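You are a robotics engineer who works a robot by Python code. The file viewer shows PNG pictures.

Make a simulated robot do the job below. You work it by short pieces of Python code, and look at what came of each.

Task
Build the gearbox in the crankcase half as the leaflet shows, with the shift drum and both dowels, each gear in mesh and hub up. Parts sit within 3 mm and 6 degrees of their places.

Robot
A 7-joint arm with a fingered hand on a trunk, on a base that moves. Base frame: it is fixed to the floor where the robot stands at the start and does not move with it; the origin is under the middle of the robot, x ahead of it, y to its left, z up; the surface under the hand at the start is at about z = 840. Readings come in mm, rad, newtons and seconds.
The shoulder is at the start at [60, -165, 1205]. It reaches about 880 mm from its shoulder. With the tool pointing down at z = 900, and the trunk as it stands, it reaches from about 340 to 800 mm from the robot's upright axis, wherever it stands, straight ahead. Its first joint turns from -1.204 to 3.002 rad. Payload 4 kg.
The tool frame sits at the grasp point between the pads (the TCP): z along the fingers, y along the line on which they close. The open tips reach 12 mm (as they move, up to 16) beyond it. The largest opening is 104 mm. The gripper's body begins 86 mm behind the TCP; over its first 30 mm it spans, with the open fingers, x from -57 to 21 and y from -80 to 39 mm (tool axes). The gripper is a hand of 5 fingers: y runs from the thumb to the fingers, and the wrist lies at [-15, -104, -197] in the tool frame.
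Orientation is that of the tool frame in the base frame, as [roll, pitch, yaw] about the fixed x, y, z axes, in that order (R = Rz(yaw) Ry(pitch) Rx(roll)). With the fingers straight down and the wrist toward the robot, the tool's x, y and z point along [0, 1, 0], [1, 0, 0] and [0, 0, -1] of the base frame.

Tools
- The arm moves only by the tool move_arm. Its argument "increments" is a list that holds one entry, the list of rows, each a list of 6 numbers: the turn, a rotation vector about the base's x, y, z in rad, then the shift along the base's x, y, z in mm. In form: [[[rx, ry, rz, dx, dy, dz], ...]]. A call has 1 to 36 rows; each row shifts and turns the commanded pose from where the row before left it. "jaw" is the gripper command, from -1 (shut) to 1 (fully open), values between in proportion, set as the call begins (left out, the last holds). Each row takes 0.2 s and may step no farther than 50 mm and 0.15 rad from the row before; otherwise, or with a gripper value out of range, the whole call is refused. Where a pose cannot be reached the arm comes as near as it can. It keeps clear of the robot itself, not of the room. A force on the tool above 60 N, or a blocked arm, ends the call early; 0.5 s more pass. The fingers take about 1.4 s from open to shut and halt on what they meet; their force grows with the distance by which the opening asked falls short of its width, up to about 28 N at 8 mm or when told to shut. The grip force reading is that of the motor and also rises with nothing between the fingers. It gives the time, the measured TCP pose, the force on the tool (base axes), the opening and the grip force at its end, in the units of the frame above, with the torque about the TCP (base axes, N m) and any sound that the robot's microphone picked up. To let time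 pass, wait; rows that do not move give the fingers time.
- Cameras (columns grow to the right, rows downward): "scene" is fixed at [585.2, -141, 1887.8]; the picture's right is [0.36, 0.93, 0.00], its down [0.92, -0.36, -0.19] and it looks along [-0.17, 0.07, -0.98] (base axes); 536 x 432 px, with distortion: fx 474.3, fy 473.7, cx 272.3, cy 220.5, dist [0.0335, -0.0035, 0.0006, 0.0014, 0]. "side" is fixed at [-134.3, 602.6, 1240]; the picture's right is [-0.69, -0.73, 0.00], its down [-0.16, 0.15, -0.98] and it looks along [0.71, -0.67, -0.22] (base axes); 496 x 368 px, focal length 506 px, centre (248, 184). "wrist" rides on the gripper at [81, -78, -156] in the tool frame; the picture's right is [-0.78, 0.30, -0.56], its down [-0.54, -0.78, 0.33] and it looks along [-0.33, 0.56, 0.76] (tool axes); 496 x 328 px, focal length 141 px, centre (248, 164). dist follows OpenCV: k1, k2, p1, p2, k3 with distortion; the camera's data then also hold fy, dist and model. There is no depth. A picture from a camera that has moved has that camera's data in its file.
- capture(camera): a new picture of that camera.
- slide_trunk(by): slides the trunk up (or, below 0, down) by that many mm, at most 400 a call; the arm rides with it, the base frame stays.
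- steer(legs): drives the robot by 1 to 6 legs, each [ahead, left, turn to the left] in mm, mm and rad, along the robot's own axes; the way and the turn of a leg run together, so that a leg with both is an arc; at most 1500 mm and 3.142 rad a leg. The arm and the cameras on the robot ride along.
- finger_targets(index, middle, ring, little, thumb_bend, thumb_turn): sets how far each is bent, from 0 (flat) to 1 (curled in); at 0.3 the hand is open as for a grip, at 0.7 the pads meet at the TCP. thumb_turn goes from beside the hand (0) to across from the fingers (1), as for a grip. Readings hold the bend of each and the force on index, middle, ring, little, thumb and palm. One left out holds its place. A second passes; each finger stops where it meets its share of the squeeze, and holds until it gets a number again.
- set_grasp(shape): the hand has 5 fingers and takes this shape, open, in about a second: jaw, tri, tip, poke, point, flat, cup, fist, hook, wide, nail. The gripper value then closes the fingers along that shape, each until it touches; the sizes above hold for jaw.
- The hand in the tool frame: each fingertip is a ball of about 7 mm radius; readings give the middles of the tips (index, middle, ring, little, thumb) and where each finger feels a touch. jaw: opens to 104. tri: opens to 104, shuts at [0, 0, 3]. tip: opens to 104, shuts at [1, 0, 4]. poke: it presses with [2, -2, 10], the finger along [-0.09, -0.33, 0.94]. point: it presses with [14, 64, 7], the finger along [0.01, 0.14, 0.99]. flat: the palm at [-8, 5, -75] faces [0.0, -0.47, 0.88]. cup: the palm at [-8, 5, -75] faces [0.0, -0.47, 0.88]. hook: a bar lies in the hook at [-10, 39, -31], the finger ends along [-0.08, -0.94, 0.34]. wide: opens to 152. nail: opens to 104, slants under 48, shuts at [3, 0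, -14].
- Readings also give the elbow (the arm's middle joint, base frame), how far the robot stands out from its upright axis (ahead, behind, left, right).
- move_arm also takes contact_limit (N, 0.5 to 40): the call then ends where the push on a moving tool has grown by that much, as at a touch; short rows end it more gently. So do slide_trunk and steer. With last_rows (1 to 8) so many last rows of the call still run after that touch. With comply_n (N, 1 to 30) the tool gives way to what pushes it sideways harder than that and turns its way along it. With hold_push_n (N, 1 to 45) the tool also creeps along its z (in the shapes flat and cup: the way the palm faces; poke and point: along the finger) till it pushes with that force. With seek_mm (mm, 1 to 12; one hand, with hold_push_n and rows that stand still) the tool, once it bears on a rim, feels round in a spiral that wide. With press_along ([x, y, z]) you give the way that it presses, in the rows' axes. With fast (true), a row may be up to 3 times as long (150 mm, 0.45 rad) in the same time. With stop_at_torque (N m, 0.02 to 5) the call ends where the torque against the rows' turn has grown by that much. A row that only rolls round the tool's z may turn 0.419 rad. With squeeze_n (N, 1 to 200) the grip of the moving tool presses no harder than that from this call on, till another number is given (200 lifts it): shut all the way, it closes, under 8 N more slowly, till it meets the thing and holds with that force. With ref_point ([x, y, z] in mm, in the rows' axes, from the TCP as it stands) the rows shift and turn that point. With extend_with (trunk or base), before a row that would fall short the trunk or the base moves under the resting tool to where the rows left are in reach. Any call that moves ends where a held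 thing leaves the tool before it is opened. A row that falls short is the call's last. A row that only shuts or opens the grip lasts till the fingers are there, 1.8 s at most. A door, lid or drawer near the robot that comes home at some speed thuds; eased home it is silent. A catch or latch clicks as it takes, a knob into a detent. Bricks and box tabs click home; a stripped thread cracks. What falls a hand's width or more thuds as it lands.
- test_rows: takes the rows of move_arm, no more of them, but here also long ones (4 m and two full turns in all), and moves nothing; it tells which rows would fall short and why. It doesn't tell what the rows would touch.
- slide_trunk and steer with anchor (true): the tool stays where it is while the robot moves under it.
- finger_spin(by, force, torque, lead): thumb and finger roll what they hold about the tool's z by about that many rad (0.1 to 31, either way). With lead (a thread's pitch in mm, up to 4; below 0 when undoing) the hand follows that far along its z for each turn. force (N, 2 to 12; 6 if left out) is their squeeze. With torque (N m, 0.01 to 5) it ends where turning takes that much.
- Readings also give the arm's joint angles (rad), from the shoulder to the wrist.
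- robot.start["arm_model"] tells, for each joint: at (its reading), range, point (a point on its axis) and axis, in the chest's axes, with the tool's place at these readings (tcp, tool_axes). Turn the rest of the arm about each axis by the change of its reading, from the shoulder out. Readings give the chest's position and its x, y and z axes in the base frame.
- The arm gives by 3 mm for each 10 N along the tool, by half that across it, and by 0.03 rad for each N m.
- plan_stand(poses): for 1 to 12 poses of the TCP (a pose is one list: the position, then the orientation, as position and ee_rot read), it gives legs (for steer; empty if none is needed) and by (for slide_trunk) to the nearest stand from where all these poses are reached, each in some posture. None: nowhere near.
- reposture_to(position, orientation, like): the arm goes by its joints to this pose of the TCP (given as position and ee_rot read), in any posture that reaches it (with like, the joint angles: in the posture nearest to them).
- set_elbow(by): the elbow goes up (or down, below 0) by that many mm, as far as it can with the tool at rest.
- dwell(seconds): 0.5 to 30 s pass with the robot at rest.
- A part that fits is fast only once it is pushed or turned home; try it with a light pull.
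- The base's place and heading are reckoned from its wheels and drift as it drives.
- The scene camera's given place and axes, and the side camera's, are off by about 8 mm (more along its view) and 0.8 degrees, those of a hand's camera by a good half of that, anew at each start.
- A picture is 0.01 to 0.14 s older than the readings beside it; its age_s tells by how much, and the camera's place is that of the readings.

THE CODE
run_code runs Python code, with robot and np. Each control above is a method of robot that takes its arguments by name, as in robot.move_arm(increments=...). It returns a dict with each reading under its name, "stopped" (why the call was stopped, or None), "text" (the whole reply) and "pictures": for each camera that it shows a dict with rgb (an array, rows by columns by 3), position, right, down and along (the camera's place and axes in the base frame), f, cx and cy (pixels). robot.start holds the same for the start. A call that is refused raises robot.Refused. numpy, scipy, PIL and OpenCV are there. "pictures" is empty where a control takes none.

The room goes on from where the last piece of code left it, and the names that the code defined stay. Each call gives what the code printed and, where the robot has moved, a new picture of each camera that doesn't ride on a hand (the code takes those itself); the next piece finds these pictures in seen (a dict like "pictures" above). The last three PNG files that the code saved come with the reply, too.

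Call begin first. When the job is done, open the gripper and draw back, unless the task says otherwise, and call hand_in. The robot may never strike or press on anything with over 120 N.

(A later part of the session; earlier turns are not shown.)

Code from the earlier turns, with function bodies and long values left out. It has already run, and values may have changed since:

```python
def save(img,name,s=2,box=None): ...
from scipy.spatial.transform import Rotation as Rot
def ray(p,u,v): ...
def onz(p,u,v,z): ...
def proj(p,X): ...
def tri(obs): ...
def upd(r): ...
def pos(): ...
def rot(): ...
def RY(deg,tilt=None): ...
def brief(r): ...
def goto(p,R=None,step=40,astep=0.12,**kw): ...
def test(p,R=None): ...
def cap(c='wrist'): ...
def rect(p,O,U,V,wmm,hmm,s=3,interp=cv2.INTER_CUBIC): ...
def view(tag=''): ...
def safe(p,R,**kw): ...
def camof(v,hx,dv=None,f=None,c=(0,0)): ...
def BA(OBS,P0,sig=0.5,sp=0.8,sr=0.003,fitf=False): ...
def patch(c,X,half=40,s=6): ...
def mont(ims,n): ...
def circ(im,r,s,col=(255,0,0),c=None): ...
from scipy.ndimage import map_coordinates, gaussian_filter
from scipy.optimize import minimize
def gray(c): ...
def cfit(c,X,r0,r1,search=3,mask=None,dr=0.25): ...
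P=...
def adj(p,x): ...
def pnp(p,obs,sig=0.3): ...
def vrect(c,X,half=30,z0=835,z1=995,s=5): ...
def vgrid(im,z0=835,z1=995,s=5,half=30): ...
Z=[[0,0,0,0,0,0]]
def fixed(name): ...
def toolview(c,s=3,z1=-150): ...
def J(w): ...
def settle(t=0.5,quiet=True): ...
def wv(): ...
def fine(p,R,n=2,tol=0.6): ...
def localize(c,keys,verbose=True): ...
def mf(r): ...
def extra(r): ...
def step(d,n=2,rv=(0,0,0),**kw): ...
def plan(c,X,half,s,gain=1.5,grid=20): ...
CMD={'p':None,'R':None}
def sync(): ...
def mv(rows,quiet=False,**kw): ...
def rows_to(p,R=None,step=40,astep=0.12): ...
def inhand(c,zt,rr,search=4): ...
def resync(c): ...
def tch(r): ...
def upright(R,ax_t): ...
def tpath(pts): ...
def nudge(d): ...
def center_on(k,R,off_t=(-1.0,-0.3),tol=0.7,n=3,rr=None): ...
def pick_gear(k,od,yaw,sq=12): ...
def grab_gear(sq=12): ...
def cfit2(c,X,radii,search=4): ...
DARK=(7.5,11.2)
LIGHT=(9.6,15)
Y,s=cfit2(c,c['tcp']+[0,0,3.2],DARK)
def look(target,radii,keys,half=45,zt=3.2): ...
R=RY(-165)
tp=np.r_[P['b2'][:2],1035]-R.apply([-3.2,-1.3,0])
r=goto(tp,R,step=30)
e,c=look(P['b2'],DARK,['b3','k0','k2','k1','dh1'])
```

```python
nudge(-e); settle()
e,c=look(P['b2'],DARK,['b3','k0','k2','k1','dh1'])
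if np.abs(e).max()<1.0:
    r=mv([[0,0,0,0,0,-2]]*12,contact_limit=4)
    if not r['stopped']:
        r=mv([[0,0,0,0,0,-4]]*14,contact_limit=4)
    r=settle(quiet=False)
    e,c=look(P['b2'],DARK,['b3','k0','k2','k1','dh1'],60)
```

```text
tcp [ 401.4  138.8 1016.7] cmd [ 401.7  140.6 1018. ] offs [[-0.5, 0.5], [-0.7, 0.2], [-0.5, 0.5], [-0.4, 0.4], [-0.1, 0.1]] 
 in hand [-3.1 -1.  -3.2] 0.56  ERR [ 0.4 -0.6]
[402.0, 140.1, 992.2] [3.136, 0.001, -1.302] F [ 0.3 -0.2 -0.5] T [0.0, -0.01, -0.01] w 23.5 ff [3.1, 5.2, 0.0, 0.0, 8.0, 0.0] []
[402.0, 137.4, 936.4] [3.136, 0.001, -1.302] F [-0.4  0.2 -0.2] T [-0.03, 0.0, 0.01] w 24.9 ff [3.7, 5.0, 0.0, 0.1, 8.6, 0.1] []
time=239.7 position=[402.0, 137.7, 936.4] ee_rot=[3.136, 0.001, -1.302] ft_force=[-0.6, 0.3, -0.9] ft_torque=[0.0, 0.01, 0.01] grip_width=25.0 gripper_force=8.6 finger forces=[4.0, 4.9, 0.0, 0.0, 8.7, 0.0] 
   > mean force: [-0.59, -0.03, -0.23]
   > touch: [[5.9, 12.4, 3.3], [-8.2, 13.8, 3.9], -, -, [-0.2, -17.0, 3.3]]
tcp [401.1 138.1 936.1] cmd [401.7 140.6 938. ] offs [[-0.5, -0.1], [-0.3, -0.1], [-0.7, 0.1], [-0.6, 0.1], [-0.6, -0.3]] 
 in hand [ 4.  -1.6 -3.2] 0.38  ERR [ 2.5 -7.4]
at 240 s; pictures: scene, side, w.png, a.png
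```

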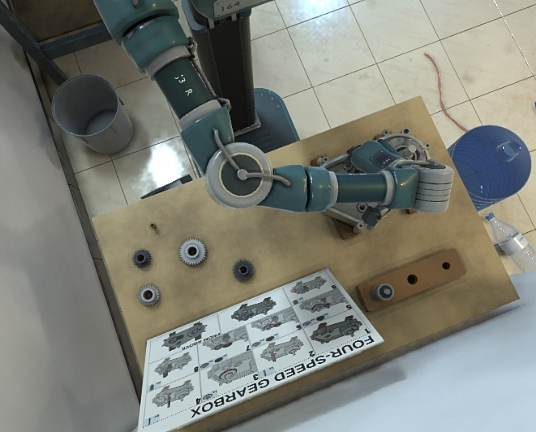

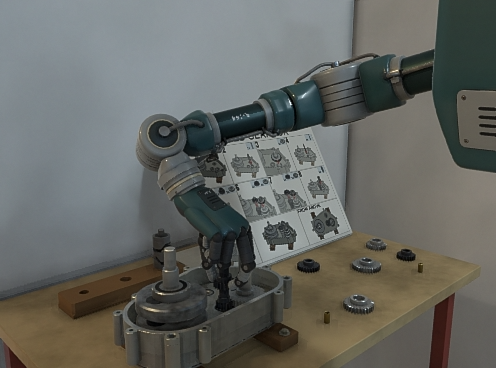

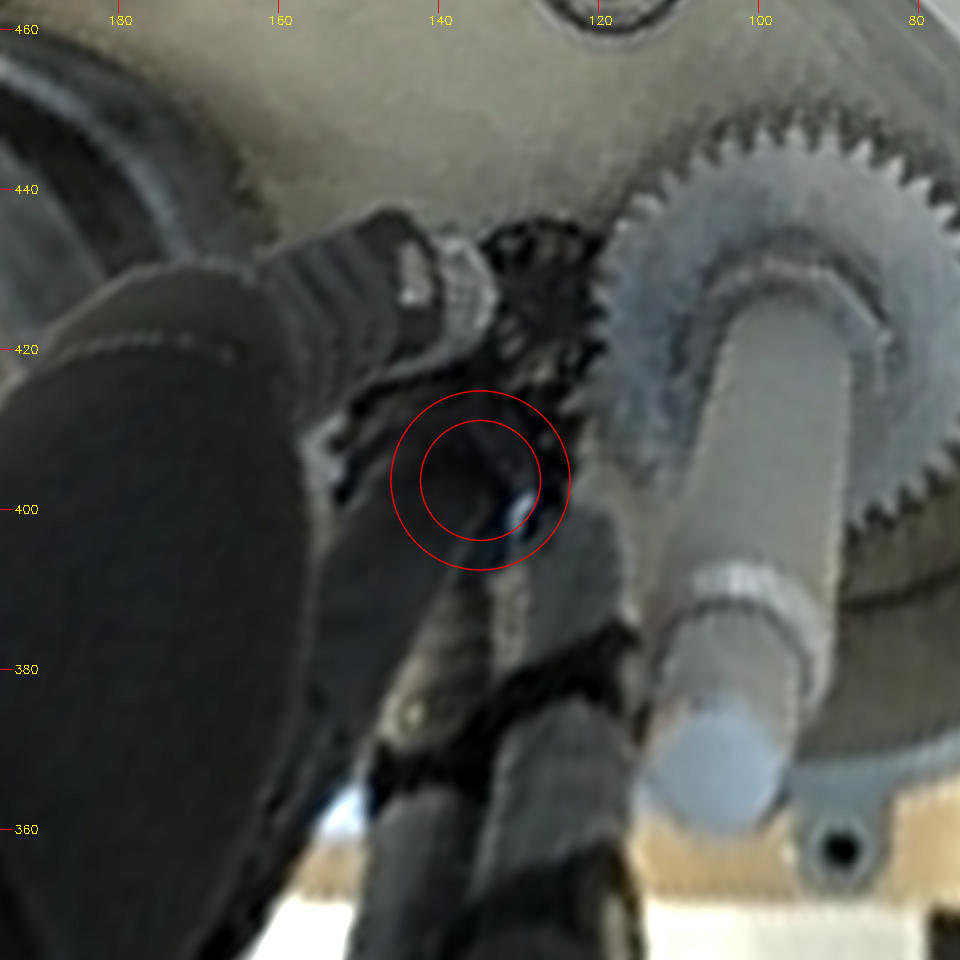

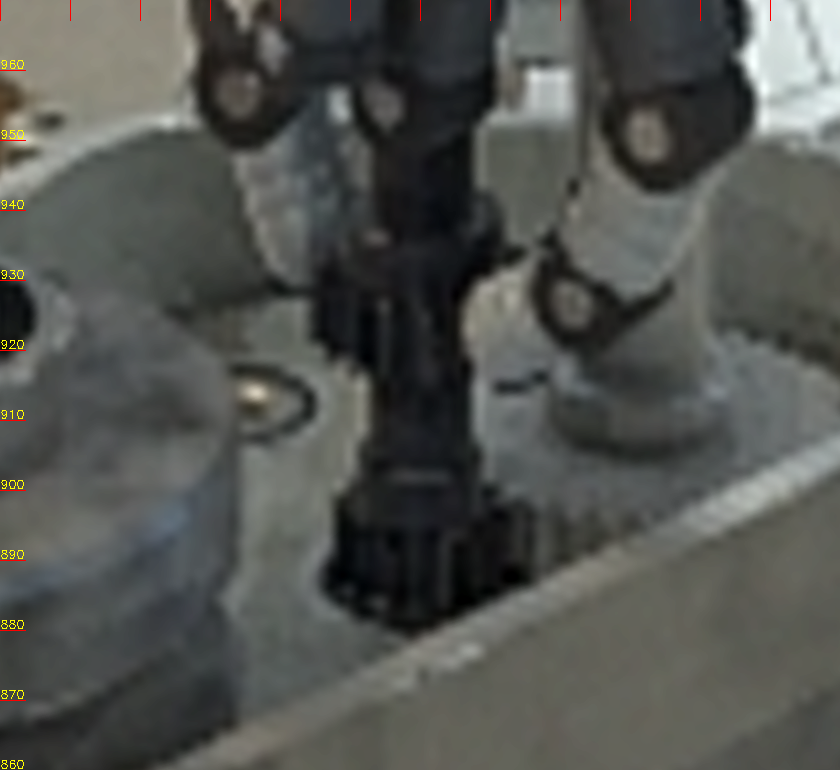

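```python
r=mv([[0,0,0,0,0,-1.5]]*6,contact_limit=2.5); print(tch(r))
r=mv(Z*4,jaw=J(42))
r=mv([[0,0,0,0,0,8]]*5,contact_limit=4)
r=mv([[0,0,0,0,0,16]]*4,contact_limit=4)
settle()
def check(z=915):
    c=wv(); off=localize(c,['b3','k0','k2'],False)
    save(plan(c,[401.6,120,z],60,8,1.8),'w.png',1)
    d=fixed('side'); save(vgrid(vrect(d,[401.6,121,0],70,870,1010,7),870,1010,7,70),'a.png',1)
check()
```

```text
[403.0, 138.2, 927.0] [3.136, 0.003, -1.302] F [ 0.2  0.3 -0.9] T [-0.04, 0.0, 0.01] w 25.1 ff [4.1, 5.1, 0.0, 0.1, 8.6, 0.0] []
['touch: [[5.9, 13.7, 3.9], [-7.9, 15.1, 3.3], -, -, [-0.4, -16.5, 3.0]]']
[402.9, 138.5, 926.8] [3.136, 0.003, -1.302] F [-0.1  0.1 -0. ] T [-0.03, -0.02, 0.01] w 42.3 ff [0.0, 0.0, 0.0, 0.0, 0.0, 0.0] []
[401.6, 139.8, 968.0] [3.136, 0.003, -1.302] F [-0.7 -0.1 -0.1] T [0.0, -0.01, 0.02] w 42.3 ff [0.0, 0.0, 0.1, 0.1, 0.0, 0.0] []
[402.4, 138.5, 1032.6] [3.136, 0.003, -1.302] F [-0.1  0.5 -0.3] T [0.04, -0.02, 0.01] w 42.3 ff [0.0, 0.0, 0.0, 0.1, 0.0, 0.0] []
at 248 s; pictures: scene, side, w.png, a.png
```

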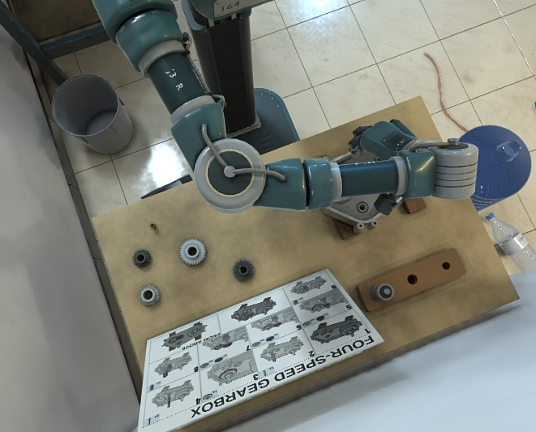

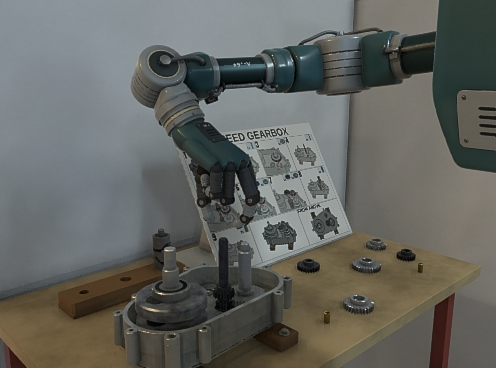

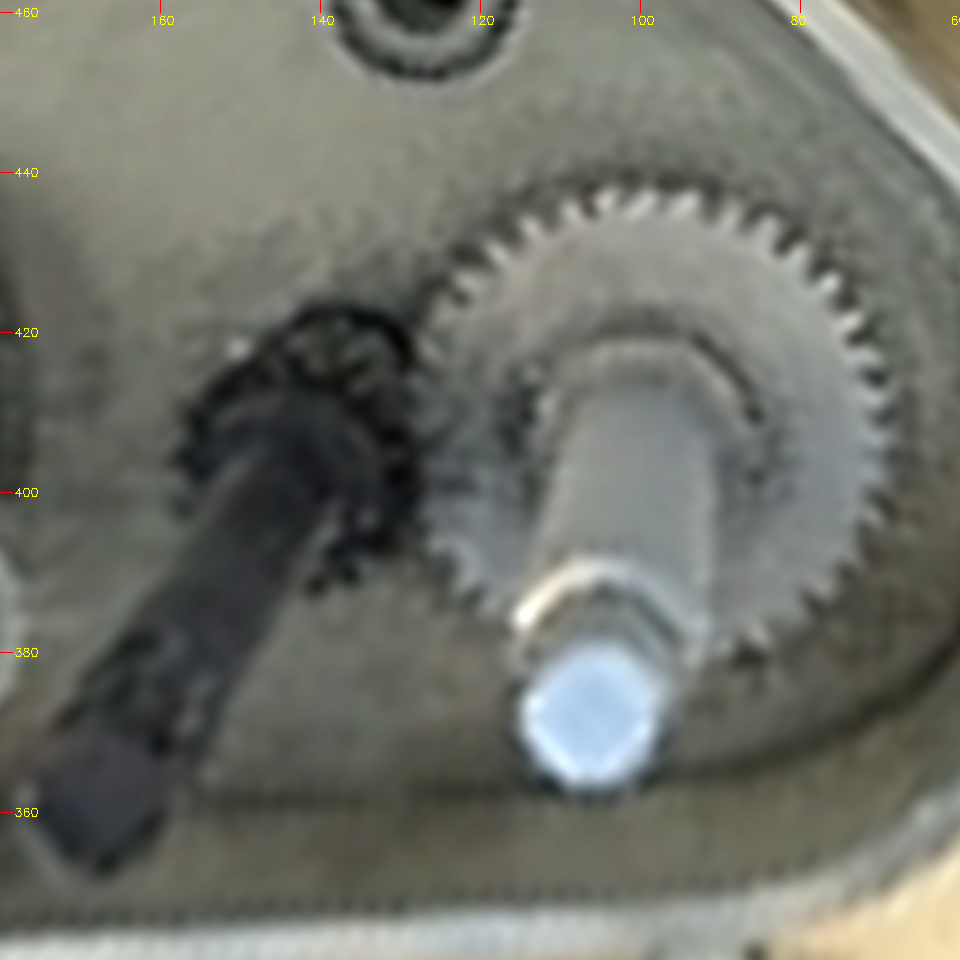

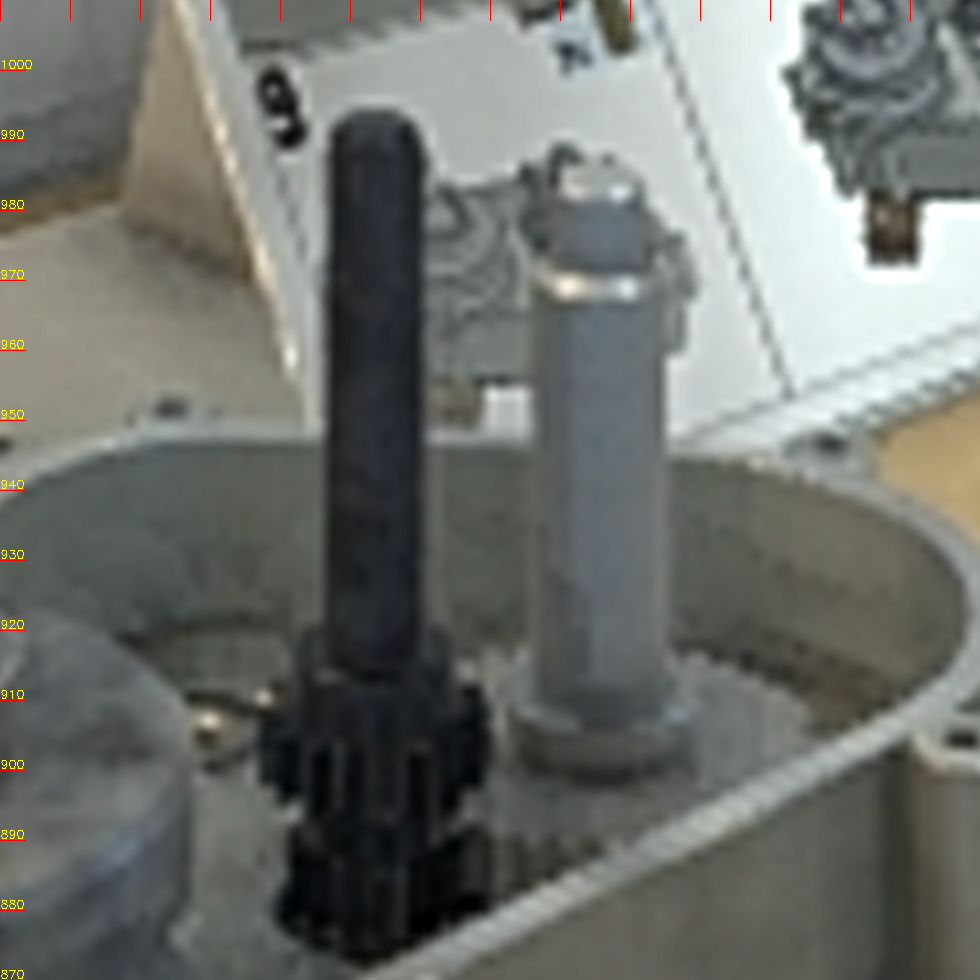

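```python
sync()
goto((402,100,1050),RY(-100),step=30,quiet=True)
goto((410,-100,1040),RY(-40),quiet=True)
pick_gear('g5',59,-40)
c=grab_gear(14)
Y,s=cfit2(c,c['tcp']+[0,0,3.2],LIGHT); print('in hand',c['R'].inv().apply(Y-c['tcp']),s)
```

```text
see g5 [ 408.3 -249.8  855.3] 0.44 tcp [ 405.9 -245.8  867.2] e [ 3.3 -3.4]
 see g5 [ 408.8 -250.1  855.3] 0.42 tcp [ 408.8 -248.6  866.9] e [ 0.8 -0.8]
 see g5 [ 408.8 -249.1  855.3] 0.39 tcp [ 410.  -249.3  866.5] e [-0.3  0.8]
[410.2, -251.5, 852.4] [-3.137, -0.002, 0.87] F [-0.4 -0.1  0.9] T [-0.03, -0.04, 0.0] w 76.3 ff [0.0, 0.5, 0.0, 0.1, 0.0, 0.0] ['stopped in row 12: the force on the tool changed by as much as was asked; the commanded pose now lies on the r']
[409.8, -251.2, 852.2] [-0.  -0.3  1.3] 76.4 []
['touch: [-, [-12.6, 47.3, 12.4], -, -, -]']
[409.7, -251.8, 852.0] [-3.137, -0.001, 0.869] F [ 0.1 -0.3  1.2] T [0.0, -0.05, -0.02] w 50.2 ff [9.2, 6.7, 0.1, 0.0, 14.6, 0.1] []
[[10.3, 31.0, 3.7], [-8.3, 30.5, 4.3], [-25.0, -5.6, -65.2], [-35.6, -6.1, -69.7], [-0.4, -35.9, 3.0]] ['touch: [[9.3, 26.5, 4.8], [-6.6, 26.4, 3.5], -, -, [0.1, -30.5, 2.8]]']
[410.5, -250.5, 870.8] [-3.137, -0.001, 0.869] F [-0.1 -0.  -1.6] T [0.02, -0.03, -0.01] w 50.0 ff [8.3, 6.6, 0.0, 0.0, 14.7, 0.0] []
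[[10.3, 31.0, 3.7], [-8.3, 30.5, 4.3], [-25.0, -5.6, -65.2], [-37.3, -5.3, -71.0], [-0.4, -35.9, 3.0]] ['touch: [[7.6, 26.4, 4.2], [-6.0, 26.0, 3.9], -, -, [0.0, -32.0, 2.7]]']
in hand [ 1.6 -2.3 -3.2] 0.5040060080496854
at 269 s; pictures: scene, side, w.png, a.png
```

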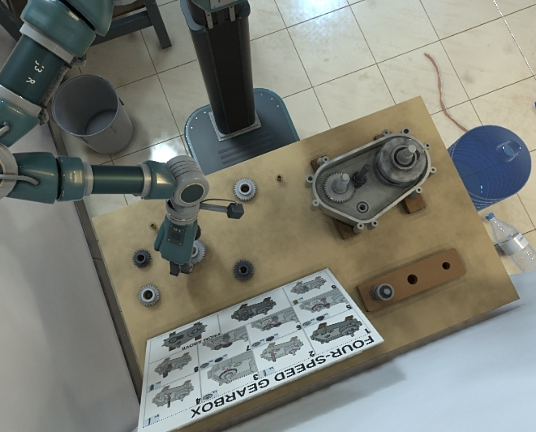

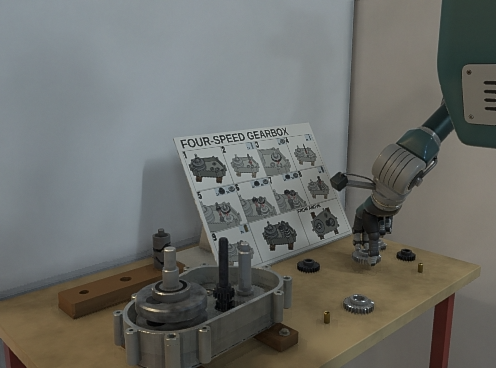

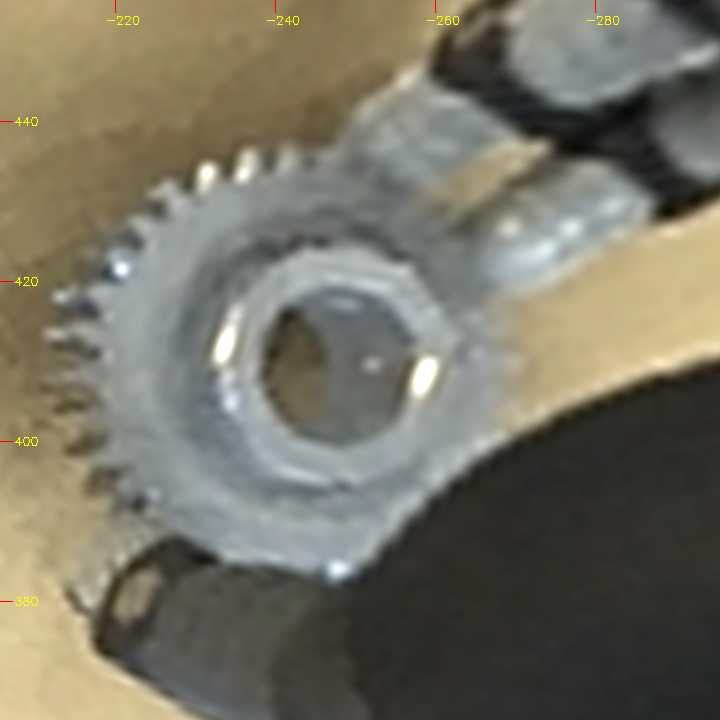

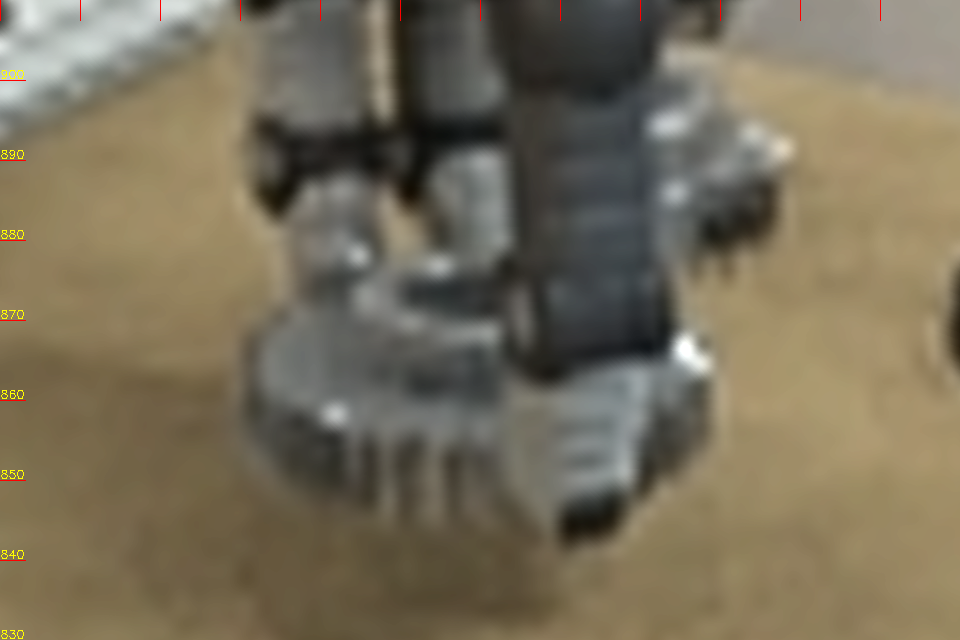

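```python
KEYS=['b3','k0','k2','k1','dh1']
def align(target,radii,keys=KEYS,n=3,tol=0.7):
    for i in range(n):
        settle(); e,c=look(target,radii,keys)
        if np.abs(e).max()<tol: break
        if i<n-1 and np.abs(e).max()<6: nudge(-e*0.8)
    return e,c
off=c['R'].inv().apply(Y-c['tcp']); off[2]=0
R=RY(-10)
goto((410,-200,1030),RY(-35),step=30,quiet=True)
tp=np.r_[P['b1'][:2],1030]-R.apply(off)
goto(tp,R,step=30,quiet=True)
goto(tp-[0,0,28],R,step=10)
e,c=align(P['b1'],LIGHT)
```

```text
[410.8, -223.5, 952.1] [-3.137, -0.001, 0.91] F [-0.6 -0.5  0.1] T [0.02, 0.03, 0.0] w 19.7 ff [0.0, 0.0, 0.0, 0.0, 0.0, 0.1] ['stopped in row 5: the held thing left the tool; the commanded pose is now the measured one']
[403.1, 97.1, 1002.2] [-3.139, -0.002, 1.396] F [ 0.4 -0.3  0.2] T [0.03, 0.01, 0.01] w 0.0 ff [0.0, 0.0, 0.0, 0.0, 0.0, 0.0] []
tcp [ 402.2   98.  1003.1] cmd [ 403.5   97.5 1002. ] offs [[0.4, -0.1], [0.3, -0.5], [0.5, -0.2], [-0.0, -0.9], [-0.1, -0.0]] 
 in hand [ 3.6 -2.7 -3.2] 0.34  ERR [-1.7  2.7]
tcp [ 403.9   95.9 1003.4] cmd [ 404.9   95.4 1002. ] offs [[-0.2, 0.3], [-0.4, 0.1], [-0.1, 0.4], [-3.5, 3.7], [-0.6, 0.3]] 
 in hand [ 3.6 -2.6 -3.2] 0.34  ERR [0.7 0. ]
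tcp [ 403.8   95.9 1003.5] cmd [ 404.4   95.4 1002. ] offs [[-0.3, 0.4], [-0.4, 0.0], [-0.2, 0.5], [-3.6, 3.4], [-0.5, 0.2]] 
 in hand [ 3.6 -2.6 -3.2] 0.34  ERR [ 0.7 -0. ]
at 283 s; pictures: scene, side, w.png, a.png
```

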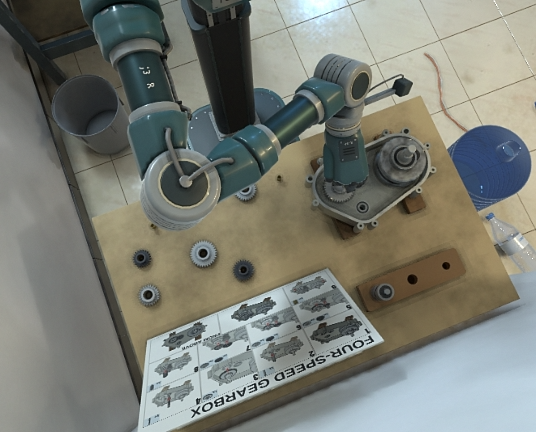

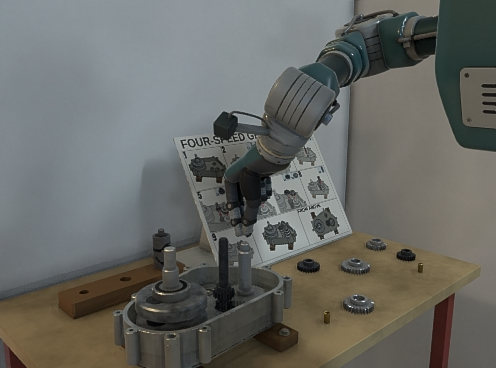

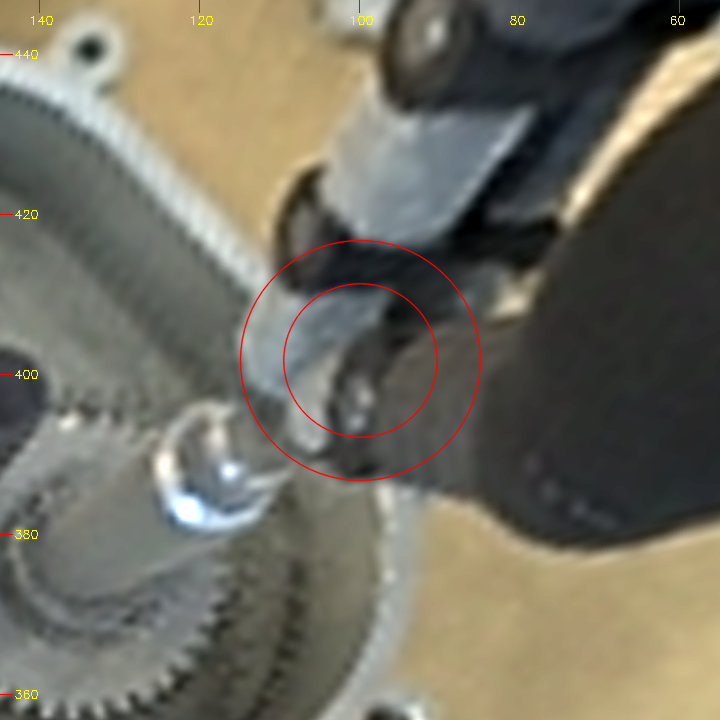

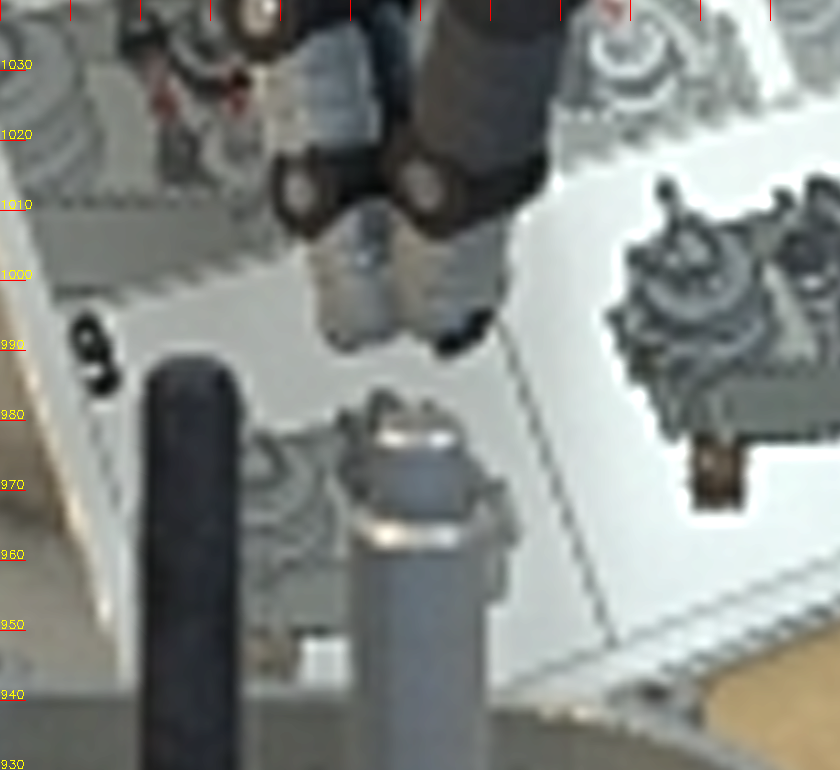

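```python
class Halt(Exception): pass
def G(p,R=None,**kw):
    kw.setdefault('quiet',True)
    r=goto(p,R,**kw)
    if r.get('stopped') or 'out of reach' in r['text']: raise Halt(r.get('stopped') or 'reach')
    return r
sync()
G((403,90,1040),RY(-10))
G((410,-100,1030),RY(-40))
s=fixed('scene')
X=onz(s,204,253,855); Y,sc,_=cfit(s,X,7,16,search=6); print(X,Y,sc)
P['g5']=Y
def RT(yaw,t): return RY(yaw)*Rot.from_euler('x',t,degrees=True)
print('thumb dz at t=-2:',RT(-40,-2).apply([0,-35,0]))
mv(Z,jaw=J(77),quiet=True)
R=RT(-40,-2)
G((Y[0],Y[1],900),R,step=30); G((Y[0],Y[1],866),R,step=15)
c,Y=center_on('g5',R)
save(plan(c,Y,45,8,1.8),'w.png',1)
```

```text
[ 423.2 -226.2  855. ] [ 421.7 -228.8  855. ] 0.6947743792926869
thumb dz at t=-2: [-26.8  22.5  -1.2]
 see g5 [ 420.7 -228.8  855. ] 0.37 tcp [ 422.2 -229.4  863.6] e [-0.6  1.2]
 see g5 [ 421.8 -229.5  855. ] 0.36 tcp [ 422.4 -229.   864.6] e [0.3 0.1]
at 294 s; pictures: scene, side, w.png
```

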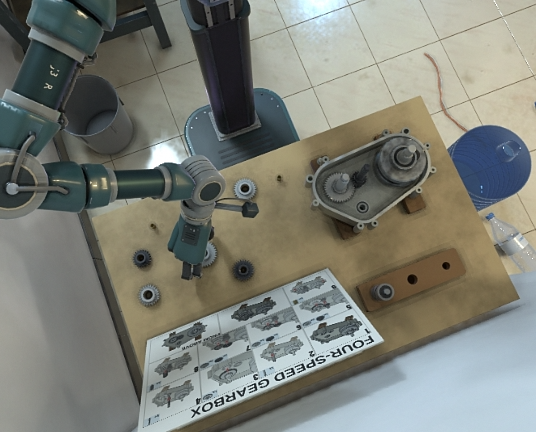

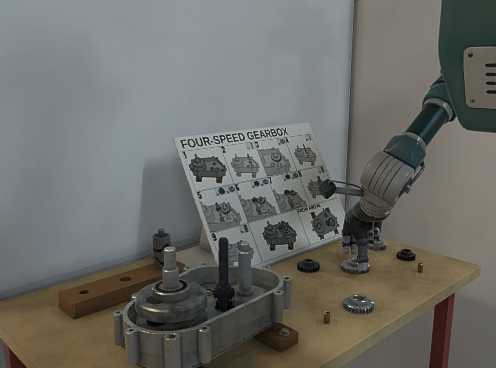

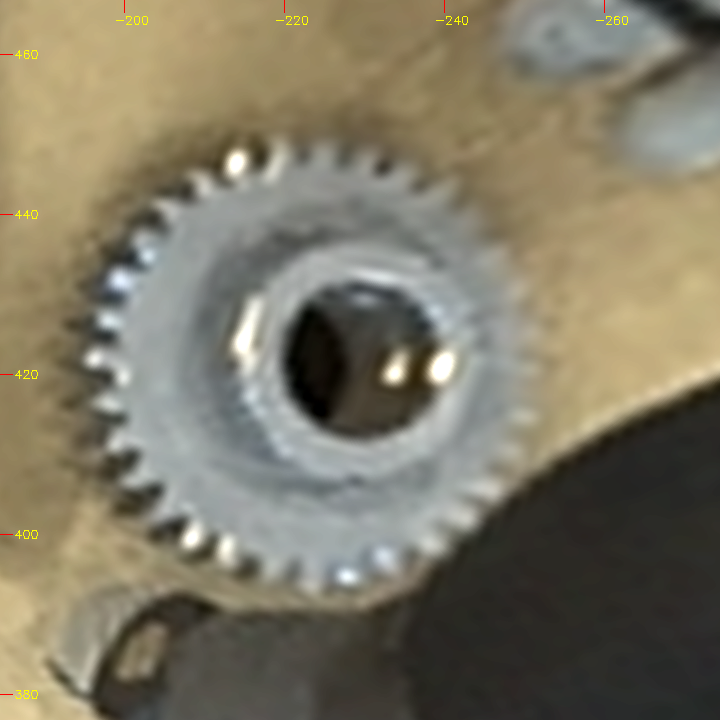

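```python
def tips(r):
    R=Rot.from_euler('xyz',r['ee_rot']); T=np.array(r['fingertips'])[[0,1,4]]
    return (R.apply(T)+r['position'])[:,2]
mv(Z,jaw=J(68),quiet=True)
r=mv([[0,0,0,0,0,-1.5]]*14,contact_limit=3); print(tips(r),tch(r))
for i in range(4):
    r=step([0,0,-1]); print(tips(r),r['finger forces'],tch(r))
    if mf(r)[2]>7: break
```

```text
[421.5, -229.3, 853.6] [3.109, -0.001, 0.873] F [0.8 0.1 1.1] T [0.04, 0.0, -0.03] w 68.0 ff [0.0, 0.0, 0.0, 0.0, 1.2, 0.1] ['stopped in row 11: the force on the tool changed by as much as was asked; the commanded pose now lies on the r']
[850.2 851.2 849.2] ['touch: [-, -, -, -, [4.0, -47.1, 10.9]]']
[422.3, -228.1, 852.6] [0.3 0.1 3.4] 67.6 []
[849.1 850.2 848.3] [0.0, 0.1, 0.0, 0.1, 3.9, 0.0] ['touch: [-, -, -, -, [2.4, -45.6, 10.6]]']
[422.4, -228.5, 852.6] [ 0.4 -0.7  4.7] 68.2 []
[849.  849.9 848.4] [0.1, 0.1, 0.1, 0.0, 3.4, 0.1] ['touch: [-, -, -, -, [3.4, -47.5, 11.1]]']
[422.3, -228.3, 851.7] [ 0.4 -0.7  6.1] 67.4 []
[848.1 848.5 847.5] [0.0, 0.0, 0.1, 0.0, 6.2, 0.1] ['touch: [-, -, -, -, [4.1, -46.9, 11.0]]']
[422.5, -228.2, 852.1] [ 0.3 -1.3 10.1] 70.7 []
[848.4 848.8 848.1] [0.0, 0.1, 0.1, 0.0, 9.8, 0.0] ['touch: [-, -, -, -, [3.2, -47.0, 10.4]]']
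at 300 s; pictures: scene, side
```

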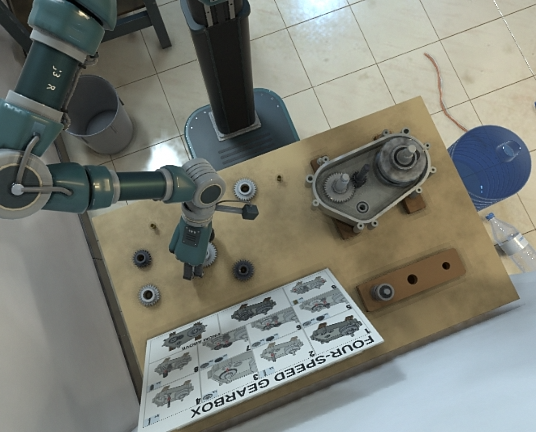

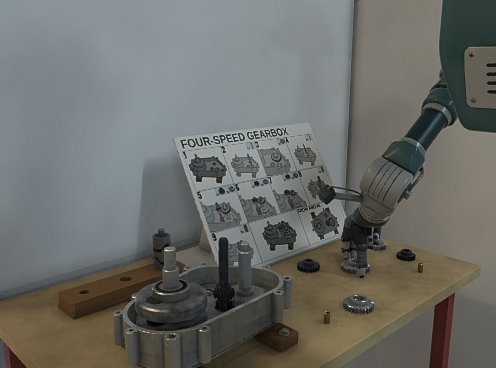

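```python
step([0,0,5])
R=RT(-40,-0.9)
mv(rows_to(CMD['p'],R)+Z,quiet=True)
for i in range(6):
    r=step([0,0,-1]); print(tips(r),r['finger forces'],tch(r))
    if mf(r)[2]>4.5: break
r=mv(Z*6,jaw=-1,squeeze_n=12); print(tips(r),r['fingertips'],tch(r))
r=mv([[0,0,0,0,0,3]]*4+Z*3); print(tips(r),r['fingertips'],tch(r))
def gearpic(name='a.png'):
    c=wv(); d=fixed('side'); z=int(c['tcp'][2]/10)*10
    return c,vgrid(vrect(d,c['tcp'],50,z-30,z+30,8),z-30,z+30,8,50)
c,i1=gearpic(); Y,s=cfit2(c,c['tcp']+[0,0,4],LIGHT); print(c['R'].inv().apply(Y-c['tcp']),s)
for i in range(3):
    r=mv([[0,0,0,0,0,4],[0,0,0,0,0,-4]]*4+Z*2); print(r['fingertips'],tch(r))
    c,i2=gearpic(); Y,s=cfit2(c,c['tcp']+[0,0,4],LIGHT); print(c['R'].inv().apply(Y-c['tcp']),s)
    if r['stopped']: break
save(np.vstack([i1,i2]),'a.png',1)
```

```text
[420.9, -229.3, 855.1] [ 0.  -0.4  0.1] 71.8 []
[421.3, -227.4, 854.4] [-0.7  0.   0.1] 71.8 []
[850.6 851.1 849.6] [0.1, 0.0, 0.0, 0.1, 0.9, 0.1] ['touch: [-, -, -, -, [4.2, -47.3, 11.9]]']
[421.8, -228.3, 850.0] [-0.3  0.   1.8] 67.9 []
[845.9 846.4 846.5] [0.1, 0.1, 0.1, 0.1, 1.6, 0.1] ['touch: [-, -, -, -, [4.0, -46.4, 11.4]]']
[421.9, -227.8, 850.5] [-0.8 -0.9  2.6] 70.7 []
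[846.3 846.8 846.7] [0.0, 0.0, 0.0, 0.0, 3.2, 0.0] ['touch: [-, -, -, -, [4.4, -46.7, 11.8]]']
[422.1, -227.9, 850.1] [-0.2 -0.8  6.2] 69.7 []
[845.8 846.3 846.4] [0.0, 0.0, 0.1, 0.0, 6.0, 0.0] ['touch: [-, -, -, -, [2.1, -47.2, 11.2]]']
[421.3, -226.0, 852.0] [3.132, -0.001, 0.878] F [-1.3  1.1  5.5] T [0.22, 0.23, -0.01] w 52.6 ff [4.0, 3.5, 0.0, 0.1, 14.2, 0.0] []
[847.4 849.4 849. ] [[7.0, 30.7, 4.9], [-9.0, 32.2, 2.9], [-24.9, -7.3, -58.0], [-36.8, -8.4, -63.6], [-1.0, -37.4, 2.6]] ['touch: [[6.9, 25.9, 3.4], [-8.4, 27.7, 2.6], -, -, [0.8, -35.9, 6.9]]']
[421.1, -228.4, 862.0] [3.12, 0.0, 0.878] F [ 0.2 -0.2 -1.5] T [0.02, 0.02, -0.02] w 50.8 ff [6.1, 5.5, 0.0, 0.0, 12.1, 0.0] []
[858.5 858.2 858.2] [[8.9, 31.0, 4.2], [-8.1, 30.7, 4.5], [-24.9, -5.4, -64.9], [-36.4, -4.8, -71.1], [-0.4, -35.5, 3.0]] ['touch: [[7.1, 27.2, 3.6], [-7.7, 27.0, 3.5], -, -, [-0.2, -30.9, 2.3]]']
[-1.  -2.1 -4. ] 0.5431297902171557
[421.2, -229.0, 862.6] [3.12, 0.0, 0.878] F [ 0.2  0.2 -1.9] T [0.01, -0.03, 0.03] w 50.8 ff [6.1, 5.6, 0.0, 0.1, 12.2, 0.1] []
[[8.9, 31.0, 4.2], [-8.1, 30.7, 4.5], [-24.9, -5.4, -64.9], [-36.4, -4.8, -71.1], [-0.4, -35.5, 3.0]] ['touch: [[7.2, 27.0, 3.9], [-8.1, 26.7, 2.3], -, -, [-0.2, -30.4, 3.0]]']
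[-1.  -2.1 -4. ] 0.5403610235859653
[421.0, -228.3, 861.2] [3.12, 0.0, 0.878] F [-0.1 -0.1 -2. ] T [0.02, 0.02, -0.02] w 50.8 ff [6.1, 5.7, 0.1, 0.0, 12.2, 0.0] []
[[8.9, 31.0, 4.2], [-8.1, 30.7, 4.5], [-24.9, -5.4, -64.9], [-36.4, -4.8, -71.1], [-0.4, -35.5, 3.0]] ['touch: [[7.3, 26.7, 3.4], [-8.0, 26.5, 2.4], -, -, [0.3, -30.5, 3.1]]']
[-0.9 -2.1 -4. ] 0.5294495906675187
[421.4, -227.8, 860.8] [3.12, 0.0, 0.878] F [ 0.   0.4 -2. ] T [-0.02, 0.02, 0.03] w 50.2 ff [5.9, 6.4, 0.0, 0.0, 12.5, 0.1] []
[[8.9, 31.0, 4.2], [-10.3, 31.8, 2.6], [-24.9, -5.4, -64.9], [-36.4, -4.8, -71.1], [-0.4, -35.5, 3.0]] ['touch: [[6.4, 27.3, 4.2], [-9.9, 27.0, 3.6], -, -, [0.9, -31.3, 2.1]]']
[-1.5 -2.1 -4. ] 0.5515595144199796
at 315 s; pictures: scene, side, a.png
```

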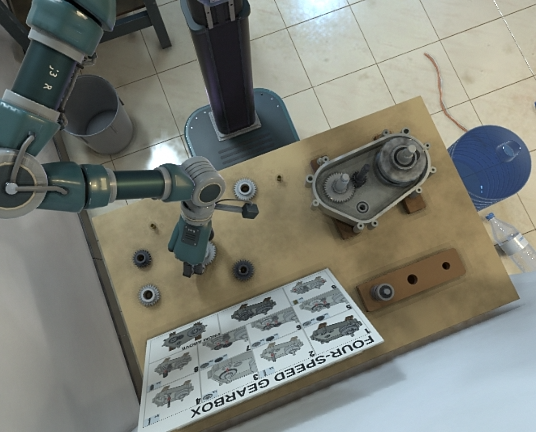

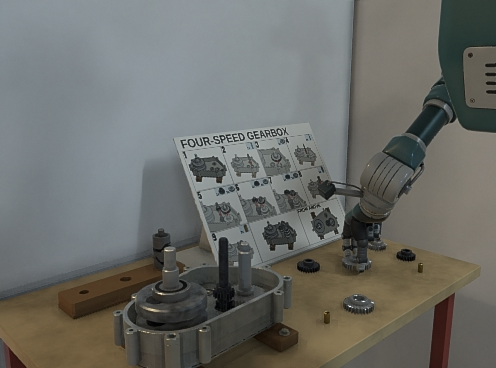

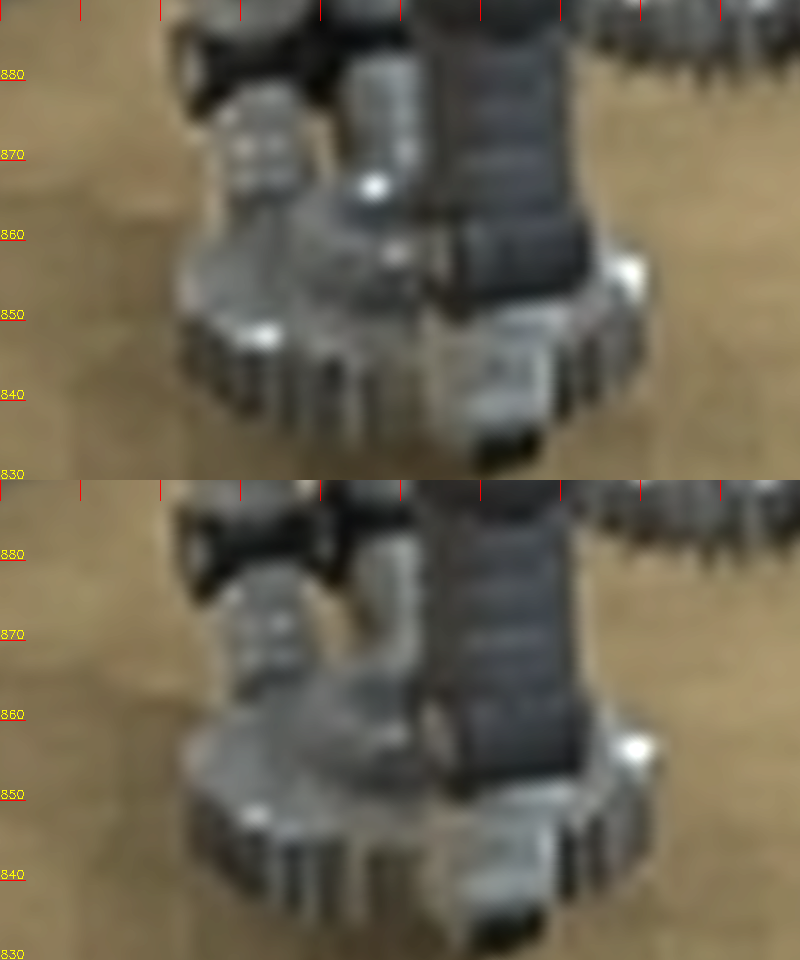

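```python
for i in range(3):
    r=mv([[0,0,0,0,0,4],[0,0,0,0,0,-4]]*4+Z*2); print(r['fingertips'],tch(r))
    c,i2=gearpic(); Y,s=cfit2(c,c['tcp']+[0,0,4],LIGHT); print(c['R'].inv().apply(Y-c['tcp']),s)
    if r['stopped']: break
save(np.vstack([i1,i2]),'a.png',1)
```

```text
[420.9, -229.2, 859.6] [3.12, 0.0, 0.878] F [-0.   0.2 -1.7] T [0.0, 0.01, 0.01] w 50.0 ff [6.9, 6.1, 0.0, 0.1, 12.6, 0.1] []
[[8.9, 31.0, 4.2], [-7.9, 31.9, 3.4], [-24.9, -5.4, -64.9], [-36.4, -4.8, -71.1], [-0.7, -36.0, 2.5]] ['touch: [[7.0, 27.0, 4.0], [-7.6, 28.3, 4.7], -, -, [-0.9, -31.4, 3.0]]']
[-1.2 -2.1 -4. ] 0.5597223057374389
[421.0, -230.1, 863.0] [3.119, 0.0, 0.874] F [-0.3 -0.3 -1.5] T [-0.02, -0.01, -0.01] w 49.8 ff [6.6, 6.6, 0.0, 0.0, 13.0, 0.1] []
[[8.9, 31.0, 4.2], [-9.7, 31.7, 4.0], [-24.9, -5.4, -64.9], [-36.4, -4.8, -71.1], [1.2, -36.4, 2.4]] ['touch: [[5.8, 26.8, 3.9], [-7.3, 28.2, 4.2], -, -, [-0.4, -29.8, 2.8]]']
[-1.2 -1.9 -4. ] 0.5477199202195515
[421.7, -227.5, 862.4] [3.119, 0.0, 0.874] F [ 0.   0.  -2.2] T [0.02, -0.04, 0.02] w 49.6 ff [6.8, 6.6, 0.0, 0.0, 12.7, 0.1] []
[[8.9, 31.0, 4.2], [-9.7, 31.7, 4.0], [-24.9, -5.4, -64.9], [-36.4, -4.8, -71.1], [-1.0, -35.7, 3.2]] ['touch: [[7.2, 26.6, 4.2], [-6.4, 27.2, 3.7], -, -, [-1.4, -31.0, 2.9]]']
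[-1.3 -2.3 -4. ] 0.549400513409507
at 321 s; pictures: scene, side, a.png
```

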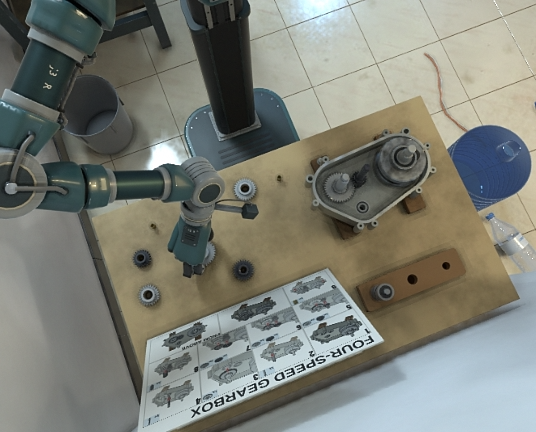

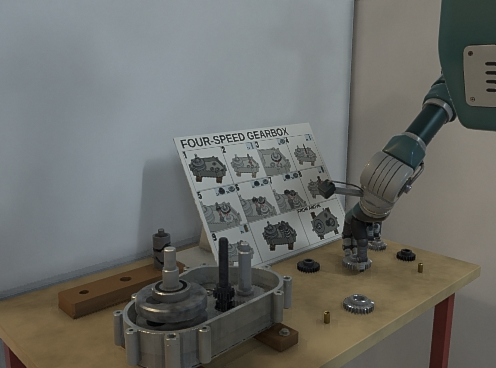

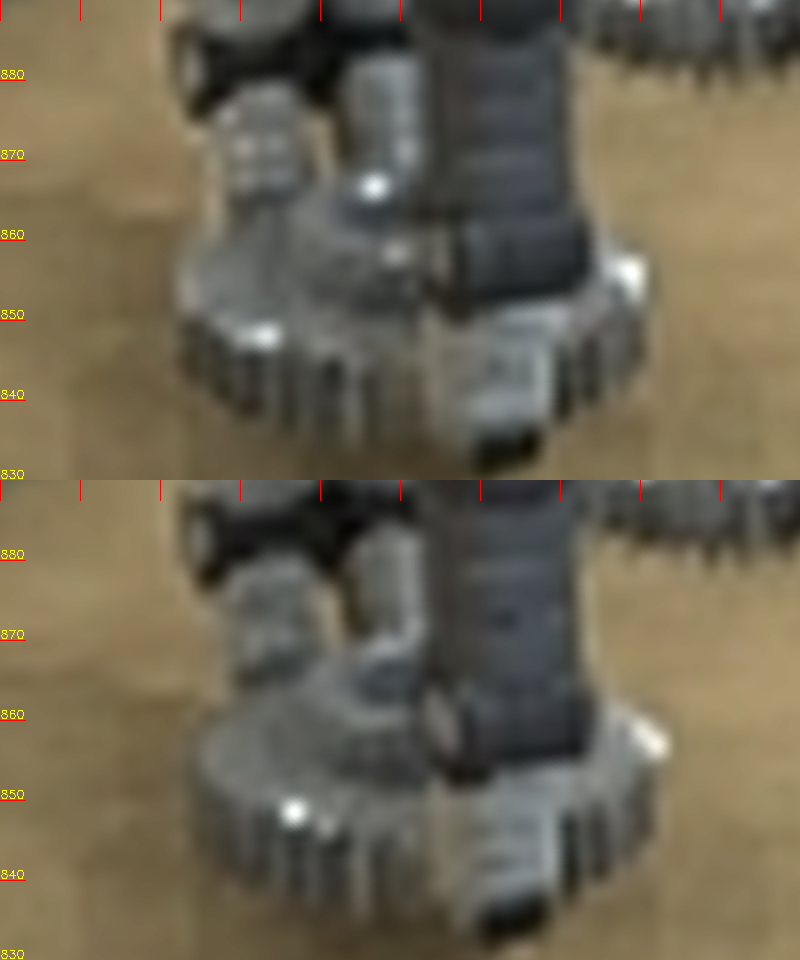

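```python
R=RT(-40,-0.9)
off=np.array([-1.2,-2.1,0])
sync()
G((421.7,-227.5,884),R,step=6)
tp=np.r_[P['g1'][:2],884]-R.apply(off)
tpath([(tp,R),(tp-[0,0,20],R)])
G(tp,R,step=15)
settle(); c=wv(); Y,s=cfit2(c,c['tcp']+[0,0,4],LIGHT); o=localize(c,['dh1','k1','k0','g4']); print(c['R'].inv().apply(Y-c['tcp']),Y-P['g1'])
r=mv([[0,0,0,0,0,-1.5]]*14,contact_limit=3)
c,i2=gearpic(); save(i2,'a.png',1)
```

```text
every row is in reach
   dh1 [-0.6  0.1] 0.393
   k1 [-0.1  0.3] 0.448
   g4 [ 0.5 -0.9] 0.183
[-1.3 -2.5 -4. ] [-0.8  0.8 33.4]
[320.9, -90.7, 872.1] [3.125, 0.0, 0.868] F [ 0.5 -0.4 -0.3] T [0.03, 0.03, 0.0] w 50.2 ff [6.8, 7.1, 0.0, 0.0, 13.1, 0.0] ['stopped in row 11: the force on the tool changed by as much as was asked; the commanded pose now lies on the r']
at 329 s; pictures: scene, side, a.png
```

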